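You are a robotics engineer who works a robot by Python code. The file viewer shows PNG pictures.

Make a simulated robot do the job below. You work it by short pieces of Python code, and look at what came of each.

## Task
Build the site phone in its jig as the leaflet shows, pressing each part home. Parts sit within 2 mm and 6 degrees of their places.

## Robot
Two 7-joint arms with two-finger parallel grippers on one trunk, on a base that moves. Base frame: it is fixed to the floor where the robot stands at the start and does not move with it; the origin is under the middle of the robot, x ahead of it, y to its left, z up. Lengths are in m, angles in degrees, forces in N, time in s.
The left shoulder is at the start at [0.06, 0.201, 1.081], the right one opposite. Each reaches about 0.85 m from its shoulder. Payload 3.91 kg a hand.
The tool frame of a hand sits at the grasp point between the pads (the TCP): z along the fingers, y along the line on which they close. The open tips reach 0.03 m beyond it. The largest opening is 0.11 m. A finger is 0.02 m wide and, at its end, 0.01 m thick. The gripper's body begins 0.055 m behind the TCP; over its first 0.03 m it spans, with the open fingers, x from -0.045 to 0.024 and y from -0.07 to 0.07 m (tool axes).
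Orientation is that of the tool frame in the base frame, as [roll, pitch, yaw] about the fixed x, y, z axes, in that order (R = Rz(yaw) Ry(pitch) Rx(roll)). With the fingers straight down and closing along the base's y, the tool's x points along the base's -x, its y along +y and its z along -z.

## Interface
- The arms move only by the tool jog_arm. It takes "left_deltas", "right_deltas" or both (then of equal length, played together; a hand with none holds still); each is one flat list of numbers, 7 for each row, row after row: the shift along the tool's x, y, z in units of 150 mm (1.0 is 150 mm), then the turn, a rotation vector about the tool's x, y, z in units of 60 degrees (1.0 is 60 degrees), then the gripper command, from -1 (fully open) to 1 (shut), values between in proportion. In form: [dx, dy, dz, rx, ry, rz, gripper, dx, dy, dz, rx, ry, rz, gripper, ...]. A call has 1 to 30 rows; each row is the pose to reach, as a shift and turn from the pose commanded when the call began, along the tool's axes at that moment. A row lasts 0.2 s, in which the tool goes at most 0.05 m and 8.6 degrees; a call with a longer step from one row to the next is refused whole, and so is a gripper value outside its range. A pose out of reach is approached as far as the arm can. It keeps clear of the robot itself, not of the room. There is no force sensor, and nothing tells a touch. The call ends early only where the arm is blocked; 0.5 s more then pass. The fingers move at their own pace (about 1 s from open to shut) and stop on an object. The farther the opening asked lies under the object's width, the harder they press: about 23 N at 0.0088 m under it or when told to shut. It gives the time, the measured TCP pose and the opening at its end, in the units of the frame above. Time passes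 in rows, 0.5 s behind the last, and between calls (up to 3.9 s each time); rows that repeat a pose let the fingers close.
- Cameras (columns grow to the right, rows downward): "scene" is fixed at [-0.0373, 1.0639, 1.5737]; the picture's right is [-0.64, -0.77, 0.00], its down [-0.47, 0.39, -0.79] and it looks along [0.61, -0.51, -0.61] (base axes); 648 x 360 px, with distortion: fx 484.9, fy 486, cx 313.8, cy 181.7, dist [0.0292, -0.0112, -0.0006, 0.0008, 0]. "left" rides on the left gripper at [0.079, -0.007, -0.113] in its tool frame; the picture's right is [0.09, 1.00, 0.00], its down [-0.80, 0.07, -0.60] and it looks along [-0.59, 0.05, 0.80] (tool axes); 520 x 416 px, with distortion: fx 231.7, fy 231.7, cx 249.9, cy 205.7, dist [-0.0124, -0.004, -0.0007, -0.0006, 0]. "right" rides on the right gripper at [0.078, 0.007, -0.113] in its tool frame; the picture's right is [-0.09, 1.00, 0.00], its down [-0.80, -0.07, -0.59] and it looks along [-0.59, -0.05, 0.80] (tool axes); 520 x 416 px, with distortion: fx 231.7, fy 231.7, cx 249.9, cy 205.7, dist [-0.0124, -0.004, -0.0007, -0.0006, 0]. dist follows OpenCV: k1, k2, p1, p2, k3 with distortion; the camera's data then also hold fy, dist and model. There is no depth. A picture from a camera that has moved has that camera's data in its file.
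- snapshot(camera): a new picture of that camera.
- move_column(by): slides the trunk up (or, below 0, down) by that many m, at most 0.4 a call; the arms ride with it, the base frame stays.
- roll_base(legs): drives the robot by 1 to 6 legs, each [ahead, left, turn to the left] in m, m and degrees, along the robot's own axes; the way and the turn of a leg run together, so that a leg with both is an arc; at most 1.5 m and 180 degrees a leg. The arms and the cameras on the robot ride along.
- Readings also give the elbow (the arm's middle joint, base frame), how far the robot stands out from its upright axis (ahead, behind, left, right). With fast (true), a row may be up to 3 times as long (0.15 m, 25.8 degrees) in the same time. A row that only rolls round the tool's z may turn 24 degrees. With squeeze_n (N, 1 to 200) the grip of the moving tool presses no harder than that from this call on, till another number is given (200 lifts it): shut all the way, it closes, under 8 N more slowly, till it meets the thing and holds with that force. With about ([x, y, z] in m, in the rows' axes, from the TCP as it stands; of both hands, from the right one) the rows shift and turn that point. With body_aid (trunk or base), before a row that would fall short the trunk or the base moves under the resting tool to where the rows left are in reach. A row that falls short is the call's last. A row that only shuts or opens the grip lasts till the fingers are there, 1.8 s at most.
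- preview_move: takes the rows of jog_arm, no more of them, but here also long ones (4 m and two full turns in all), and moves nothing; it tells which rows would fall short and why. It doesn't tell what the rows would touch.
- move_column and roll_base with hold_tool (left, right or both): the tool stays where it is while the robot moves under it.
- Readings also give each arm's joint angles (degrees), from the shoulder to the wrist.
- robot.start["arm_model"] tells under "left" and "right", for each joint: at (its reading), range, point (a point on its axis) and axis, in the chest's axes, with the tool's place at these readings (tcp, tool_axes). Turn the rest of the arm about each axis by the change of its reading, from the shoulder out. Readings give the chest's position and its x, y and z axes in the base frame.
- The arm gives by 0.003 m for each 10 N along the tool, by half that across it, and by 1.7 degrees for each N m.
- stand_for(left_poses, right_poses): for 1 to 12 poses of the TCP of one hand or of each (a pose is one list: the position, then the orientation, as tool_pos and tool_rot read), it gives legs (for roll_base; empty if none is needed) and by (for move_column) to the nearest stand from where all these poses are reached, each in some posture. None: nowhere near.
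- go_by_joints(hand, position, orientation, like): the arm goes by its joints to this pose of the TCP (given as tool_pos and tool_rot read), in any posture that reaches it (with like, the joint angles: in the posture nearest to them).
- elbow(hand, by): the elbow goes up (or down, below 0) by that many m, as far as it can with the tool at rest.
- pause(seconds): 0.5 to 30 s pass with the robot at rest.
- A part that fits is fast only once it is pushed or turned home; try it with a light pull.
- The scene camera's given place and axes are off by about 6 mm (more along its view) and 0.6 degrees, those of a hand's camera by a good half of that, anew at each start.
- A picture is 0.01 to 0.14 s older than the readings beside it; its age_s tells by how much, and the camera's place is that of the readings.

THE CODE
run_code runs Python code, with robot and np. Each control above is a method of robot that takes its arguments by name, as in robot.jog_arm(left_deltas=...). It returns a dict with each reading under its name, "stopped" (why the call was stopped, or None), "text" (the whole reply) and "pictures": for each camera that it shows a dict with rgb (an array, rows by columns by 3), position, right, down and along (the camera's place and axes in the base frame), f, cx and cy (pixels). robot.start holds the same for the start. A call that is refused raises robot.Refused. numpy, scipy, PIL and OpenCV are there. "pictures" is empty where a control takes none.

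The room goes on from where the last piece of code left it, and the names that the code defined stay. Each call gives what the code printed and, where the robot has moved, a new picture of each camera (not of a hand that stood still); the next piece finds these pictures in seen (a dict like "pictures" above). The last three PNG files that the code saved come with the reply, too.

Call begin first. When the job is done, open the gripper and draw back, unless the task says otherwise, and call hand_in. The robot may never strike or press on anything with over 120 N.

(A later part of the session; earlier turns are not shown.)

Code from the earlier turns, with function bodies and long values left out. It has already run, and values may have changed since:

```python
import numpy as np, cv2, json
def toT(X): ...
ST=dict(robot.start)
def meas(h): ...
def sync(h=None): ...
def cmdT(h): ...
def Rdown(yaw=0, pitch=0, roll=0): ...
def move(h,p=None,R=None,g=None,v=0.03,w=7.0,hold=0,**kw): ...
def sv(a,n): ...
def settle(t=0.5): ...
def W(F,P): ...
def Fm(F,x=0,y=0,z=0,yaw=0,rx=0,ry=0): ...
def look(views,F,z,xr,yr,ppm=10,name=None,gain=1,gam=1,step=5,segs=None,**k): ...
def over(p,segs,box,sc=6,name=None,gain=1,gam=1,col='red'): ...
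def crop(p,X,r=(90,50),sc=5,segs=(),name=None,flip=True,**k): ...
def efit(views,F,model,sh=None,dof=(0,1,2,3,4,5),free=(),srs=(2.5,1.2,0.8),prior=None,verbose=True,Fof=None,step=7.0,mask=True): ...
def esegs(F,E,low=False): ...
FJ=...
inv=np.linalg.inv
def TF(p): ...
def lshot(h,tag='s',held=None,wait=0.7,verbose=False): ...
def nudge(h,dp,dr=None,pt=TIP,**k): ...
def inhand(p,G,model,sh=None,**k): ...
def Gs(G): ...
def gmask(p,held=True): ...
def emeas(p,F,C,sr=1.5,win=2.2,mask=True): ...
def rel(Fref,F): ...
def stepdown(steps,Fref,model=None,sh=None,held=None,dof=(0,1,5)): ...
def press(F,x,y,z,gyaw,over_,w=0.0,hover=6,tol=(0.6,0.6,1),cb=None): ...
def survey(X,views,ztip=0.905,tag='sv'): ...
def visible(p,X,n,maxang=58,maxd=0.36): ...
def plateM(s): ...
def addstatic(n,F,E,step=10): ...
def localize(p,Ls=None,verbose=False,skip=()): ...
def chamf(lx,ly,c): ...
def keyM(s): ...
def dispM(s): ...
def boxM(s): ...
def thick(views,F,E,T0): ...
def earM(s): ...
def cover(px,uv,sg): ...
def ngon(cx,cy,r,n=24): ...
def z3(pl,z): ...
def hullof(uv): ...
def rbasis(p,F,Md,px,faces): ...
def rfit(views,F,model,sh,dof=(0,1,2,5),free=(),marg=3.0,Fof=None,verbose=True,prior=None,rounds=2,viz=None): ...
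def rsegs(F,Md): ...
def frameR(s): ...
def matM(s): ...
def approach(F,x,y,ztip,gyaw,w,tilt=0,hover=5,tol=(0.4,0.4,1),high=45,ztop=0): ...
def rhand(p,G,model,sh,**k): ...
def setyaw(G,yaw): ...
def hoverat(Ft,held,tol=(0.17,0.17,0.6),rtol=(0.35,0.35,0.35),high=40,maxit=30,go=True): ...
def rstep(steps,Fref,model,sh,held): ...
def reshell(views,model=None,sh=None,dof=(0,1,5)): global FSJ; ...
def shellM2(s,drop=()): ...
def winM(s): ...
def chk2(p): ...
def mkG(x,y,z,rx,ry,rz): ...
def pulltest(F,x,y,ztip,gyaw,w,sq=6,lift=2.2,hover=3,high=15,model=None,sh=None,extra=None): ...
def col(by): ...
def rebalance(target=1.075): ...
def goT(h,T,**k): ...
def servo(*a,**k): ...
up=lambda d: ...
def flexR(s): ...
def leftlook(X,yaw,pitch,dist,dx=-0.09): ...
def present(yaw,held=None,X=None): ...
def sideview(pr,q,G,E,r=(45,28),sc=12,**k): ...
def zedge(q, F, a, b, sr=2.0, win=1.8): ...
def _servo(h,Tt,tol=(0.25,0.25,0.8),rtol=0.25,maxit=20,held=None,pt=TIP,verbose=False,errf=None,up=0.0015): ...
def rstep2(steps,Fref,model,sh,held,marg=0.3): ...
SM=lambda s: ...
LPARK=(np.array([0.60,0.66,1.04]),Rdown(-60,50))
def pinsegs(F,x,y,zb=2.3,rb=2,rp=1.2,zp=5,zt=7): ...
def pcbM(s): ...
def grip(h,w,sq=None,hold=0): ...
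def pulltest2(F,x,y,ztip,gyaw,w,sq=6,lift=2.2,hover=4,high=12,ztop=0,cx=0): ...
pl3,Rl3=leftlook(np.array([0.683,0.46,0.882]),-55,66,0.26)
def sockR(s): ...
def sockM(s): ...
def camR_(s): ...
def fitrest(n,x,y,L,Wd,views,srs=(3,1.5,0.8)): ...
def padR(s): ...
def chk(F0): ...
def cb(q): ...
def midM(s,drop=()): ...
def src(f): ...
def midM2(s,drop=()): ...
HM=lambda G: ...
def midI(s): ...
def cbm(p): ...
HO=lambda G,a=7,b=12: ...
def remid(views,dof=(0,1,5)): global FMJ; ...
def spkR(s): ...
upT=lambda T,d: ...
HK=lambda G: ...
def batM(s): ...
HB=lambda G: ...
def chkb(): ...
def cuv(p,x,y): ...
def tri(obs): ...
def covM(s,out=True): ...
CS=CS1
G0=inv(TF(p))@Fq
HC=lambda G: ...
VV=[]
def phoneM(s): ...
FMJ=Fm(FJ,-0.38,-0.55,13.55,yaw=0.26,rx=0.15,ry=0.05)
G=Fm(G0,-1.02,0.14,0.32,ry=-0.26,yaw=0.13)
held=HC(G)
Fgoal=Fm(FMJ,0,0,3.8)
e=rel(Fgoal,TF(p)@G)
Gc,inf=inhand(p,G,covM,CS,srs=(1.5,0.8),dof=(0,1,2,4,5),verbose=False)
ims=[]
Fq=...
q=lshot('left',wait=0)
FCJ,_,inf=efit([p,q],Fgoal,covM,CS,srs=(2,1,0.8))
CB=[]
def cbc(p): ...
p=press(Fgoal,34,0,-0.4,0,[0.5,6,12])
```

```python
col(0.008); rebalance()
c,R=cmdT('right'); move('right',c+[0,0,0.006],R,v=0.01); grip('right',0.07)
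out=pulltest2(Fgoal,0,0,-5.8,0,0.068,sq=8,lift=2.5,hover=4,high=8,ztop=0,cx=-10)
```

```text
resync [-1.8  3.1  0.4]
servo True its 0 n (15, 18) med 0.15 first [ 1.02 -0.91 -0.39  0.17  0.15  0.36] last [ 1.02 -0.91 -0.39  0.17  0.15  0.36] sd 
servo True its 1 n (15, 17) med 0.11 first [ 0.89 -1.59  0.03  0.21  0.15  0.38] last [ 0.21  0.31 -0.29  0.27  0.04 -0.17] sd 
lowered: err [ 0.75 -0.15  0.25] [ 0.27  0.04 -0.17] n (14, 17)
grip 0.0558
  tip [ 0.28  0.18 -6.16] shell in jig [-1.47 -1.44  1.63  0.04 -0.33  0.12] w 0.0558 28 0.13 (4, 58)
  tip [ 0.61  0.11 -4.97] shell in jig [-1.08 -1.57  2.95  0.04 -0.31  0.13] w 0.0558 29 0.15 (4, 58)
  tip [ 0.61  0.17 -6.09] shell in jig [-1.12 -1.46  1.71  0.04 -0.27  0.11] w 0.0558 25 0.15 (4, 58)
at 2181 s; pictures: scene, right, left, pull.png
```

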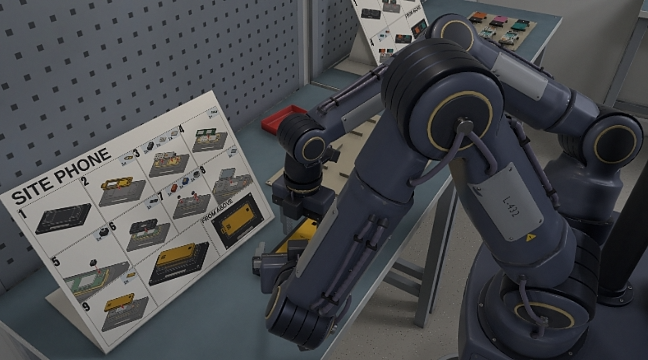

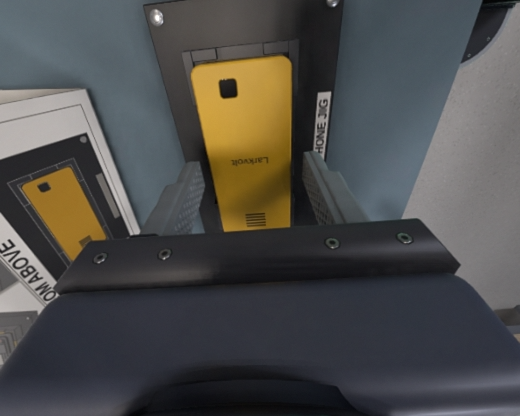

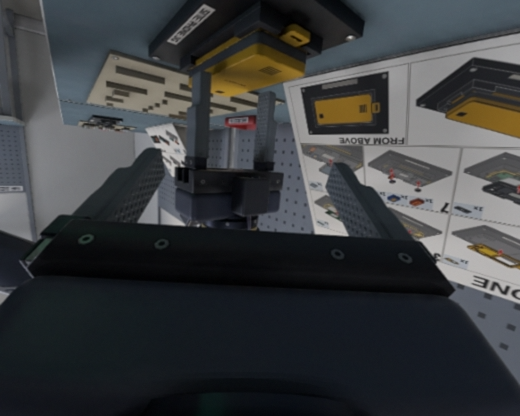

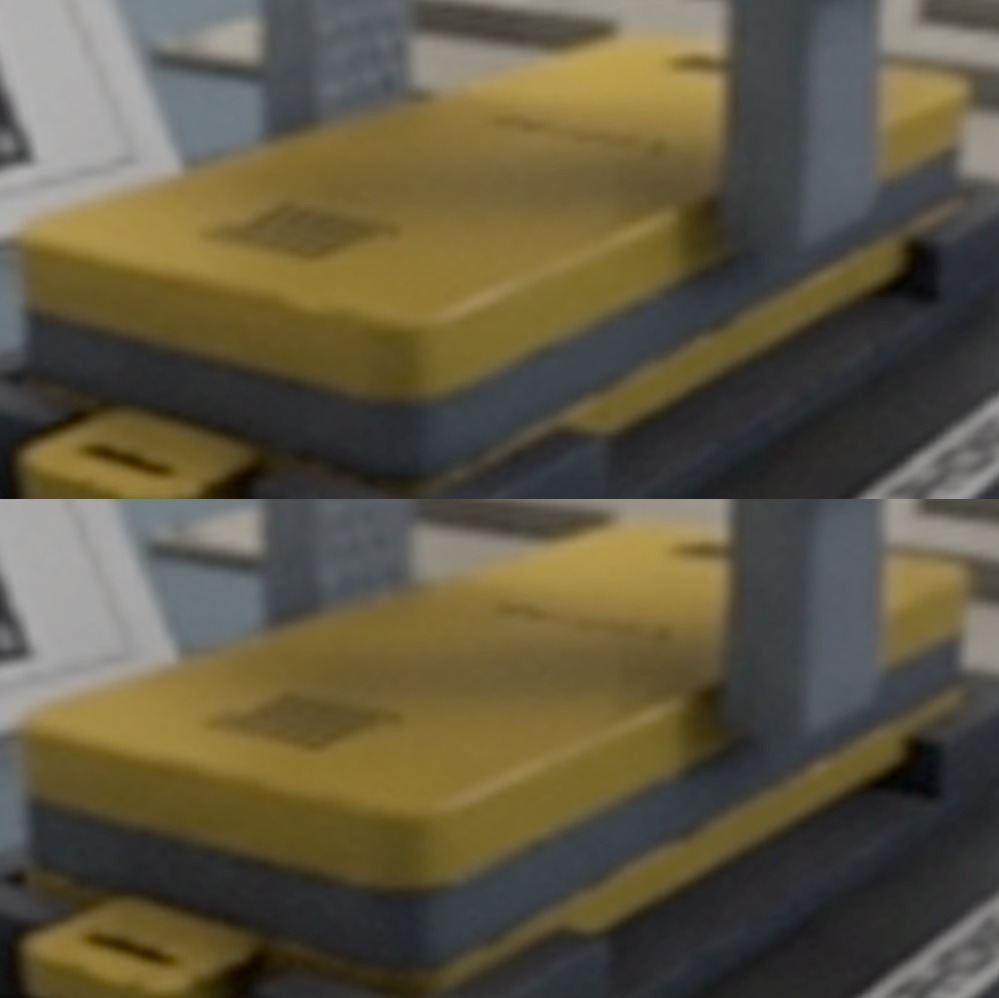

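```python
col(0.01); move('left',LPARK[0],LPARK[1],v=0.025); sync()
move('right',g=0.0,squeeze_n=20,hold=3); settle(1.0)
p=press(Fgoal,-30,0,-0.5,0,[0.5,10])
p=press(Fgoal,0,0,-0.5,0,[0.5,8])
col(0.012); nudge('right',np.array([0,0,0.03]),v=0.015,g=0.11); rebalance()
S17=survey(W(Fgoal,[0,0,0]),[(90,0,0,-0.2,0),(50,20,0,-0.12,0),(0,0,0,-0.25,0),(0,28,0,-0.15,0),(-45,20,0,-0.12,0)],ztip=0.912)
FCJ,_,inf=efit(S17,Fgoal,covM,CS,srs=(2,1,0.8)); print('cover in jig',np.round(rel(FJ,FCJ),2))
a=look(S17,FCJ,0,(-85,75),(-40,40),ppm=7,step=10,gam=0.8)
b=crop(S17[3],W(FCJ,[0,0,-8]),r=(140,55),sc=4,gam=0.7)
sv(np.vstack([a[:,:1120],b]),'a.png')
```

```text
servo True its 2 n (26, 36) med 0.11 first [ 2.67 -0.51 -0.06 -0.01  0.13 -0.11] last [-0.43 -0.27  0.69  0.01  0.14 -0.1 ] sd 
 aim 0.5 under: tip [-30.09   0.57  -0.43] force ~2 N n (27, 35) tilt [ 0.14 -0.   -0.1 ]
 aim 10.0 under: tip [-30.44   0.78  -1.06] force ~31 N n (25, 35) tilt [ 0.13  0.14 -0.06]
servo True its 4 n (25, 35) med 0.13 first [ 2.24  0.05  0.55  0.1   0.12 -0.08] last [-0.02 -0.05 -0.5   0.07  0.09 -0.09] sd 
 aim 0.5 under: tip [ 0.25 -0.19 -0.73] force ~1 N n (24, 35) tilt [ 0.11  0.19 -0.09]
 aim 8.0 under: tip [ 0.23 -0.   -1.01] force ~25 N n (24, 35) tilt [ 0.16  0.13 -0.1 ]
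survey [((24, 37), 0.1), ((8, 23), 0.09), ((3, 51), 0.09), ((3, 37), 0.11), ((7, 34), 0.1)] [-47.5, 68.2, -6.1, 62.8, -31.1, 66.8, 103.6]
u 683.10 v 450.17 z 41.90 yaw -0.14 rx 0.65 ry 0.23 | n 168 med 0.11 sd [0.03 0.02 0.02 0.08 0.05 0.03] {}
cover in jig [-0.4   0.07 17.45  0.65  0.23  0.35]
at 2223 s; pictures: scene, right, left, a.png
```

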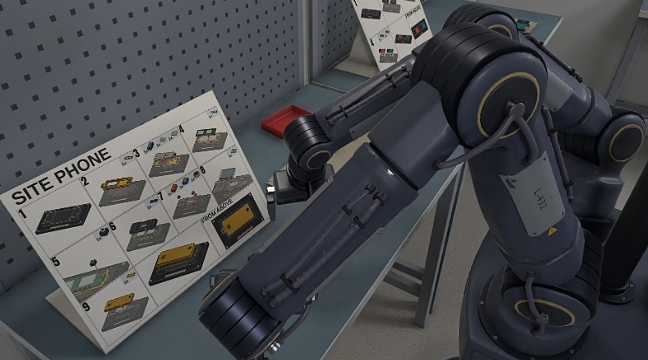

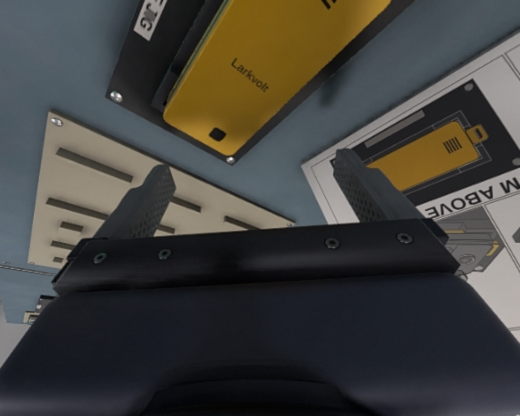

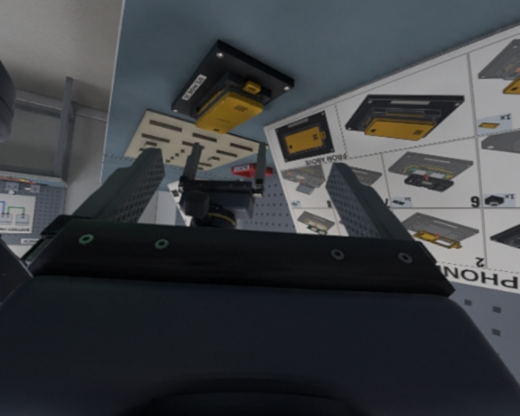

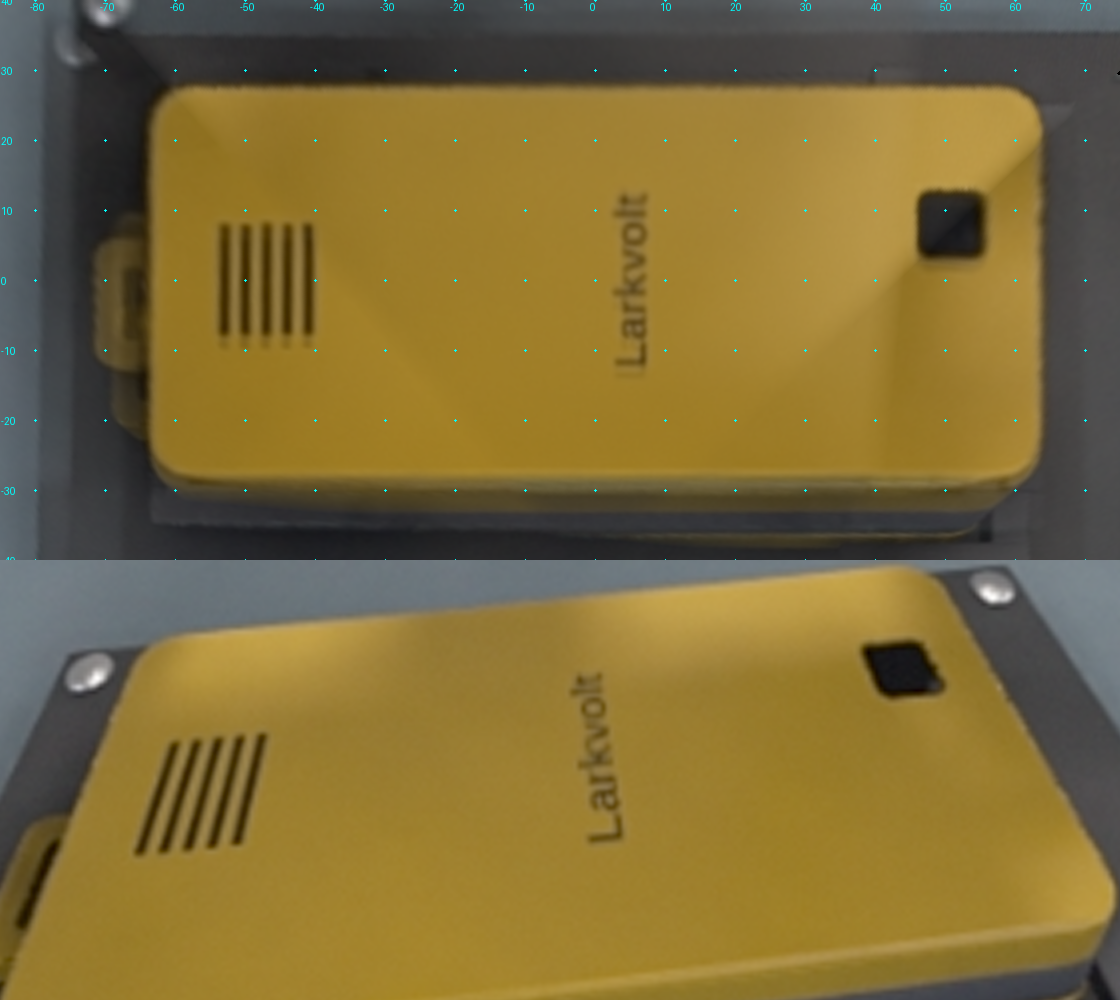

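```python
nudge('right',np.array([0,0,0.06]),v=0.02)
move('right',[0.68,0.22,1.06],Rdown(0,10),v=0.025,g=0.11); rebalance()
move('right',[0.60,0.15,1.10],Rdown(0,5),v=0.025)
move('left',[0.52,0.64,1.10],LPARK[1],v=0.025,g=0.11)
settle(2.0)
p=lshot('right'); print(ST['right_grip_width'],ST['left_grip_width'],np.round(toT(meas('right')[0]),3),np.round(toT(meas('left')[0]),3))
sv(cv2.resize(p['rgb'][:250][::-1,::-1],None,fx=3,fy=3,interpolation=cv2.INTER_CUBIC),'a.png')
```

```text
0.1101 0.1098 [0.604 0.15  1.099] [0.52  0.641 1.098]
at 2232 s; pictures: scene, right, left, a.png
```

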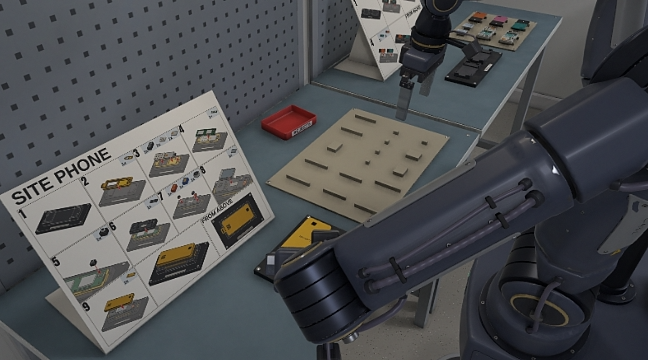

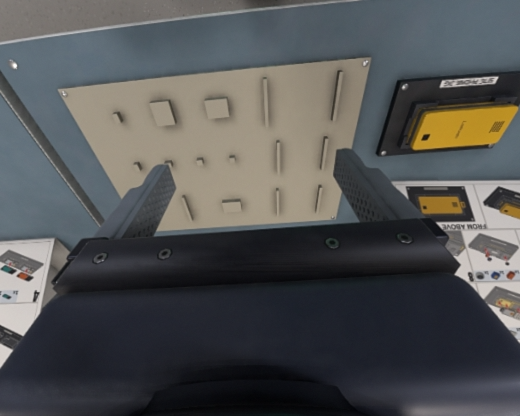

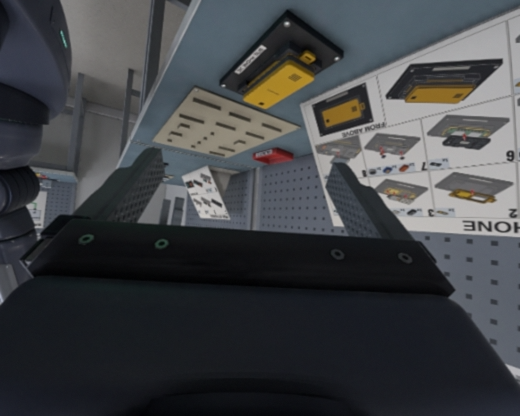

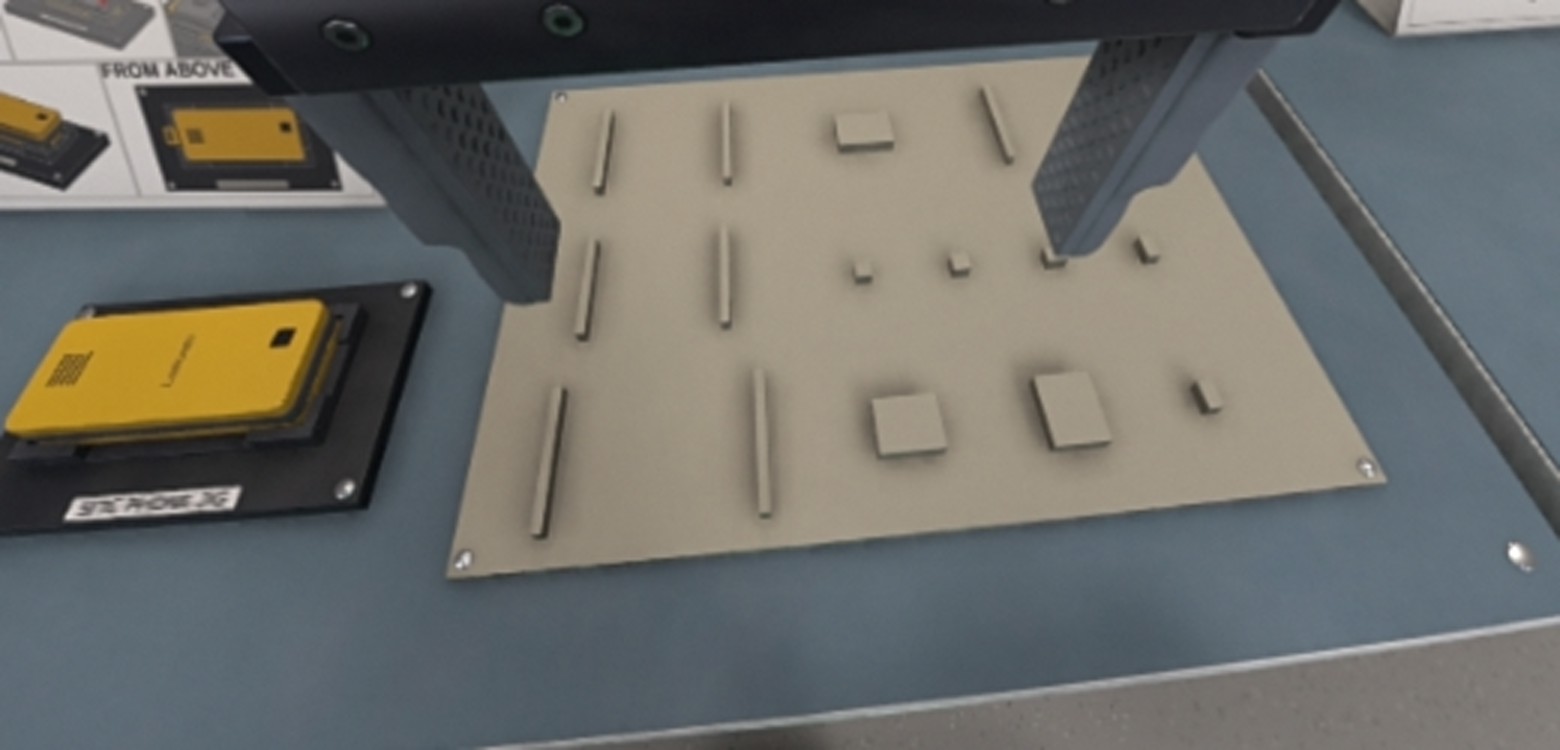

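Request:
hand_in()

```text
Handed in.
```

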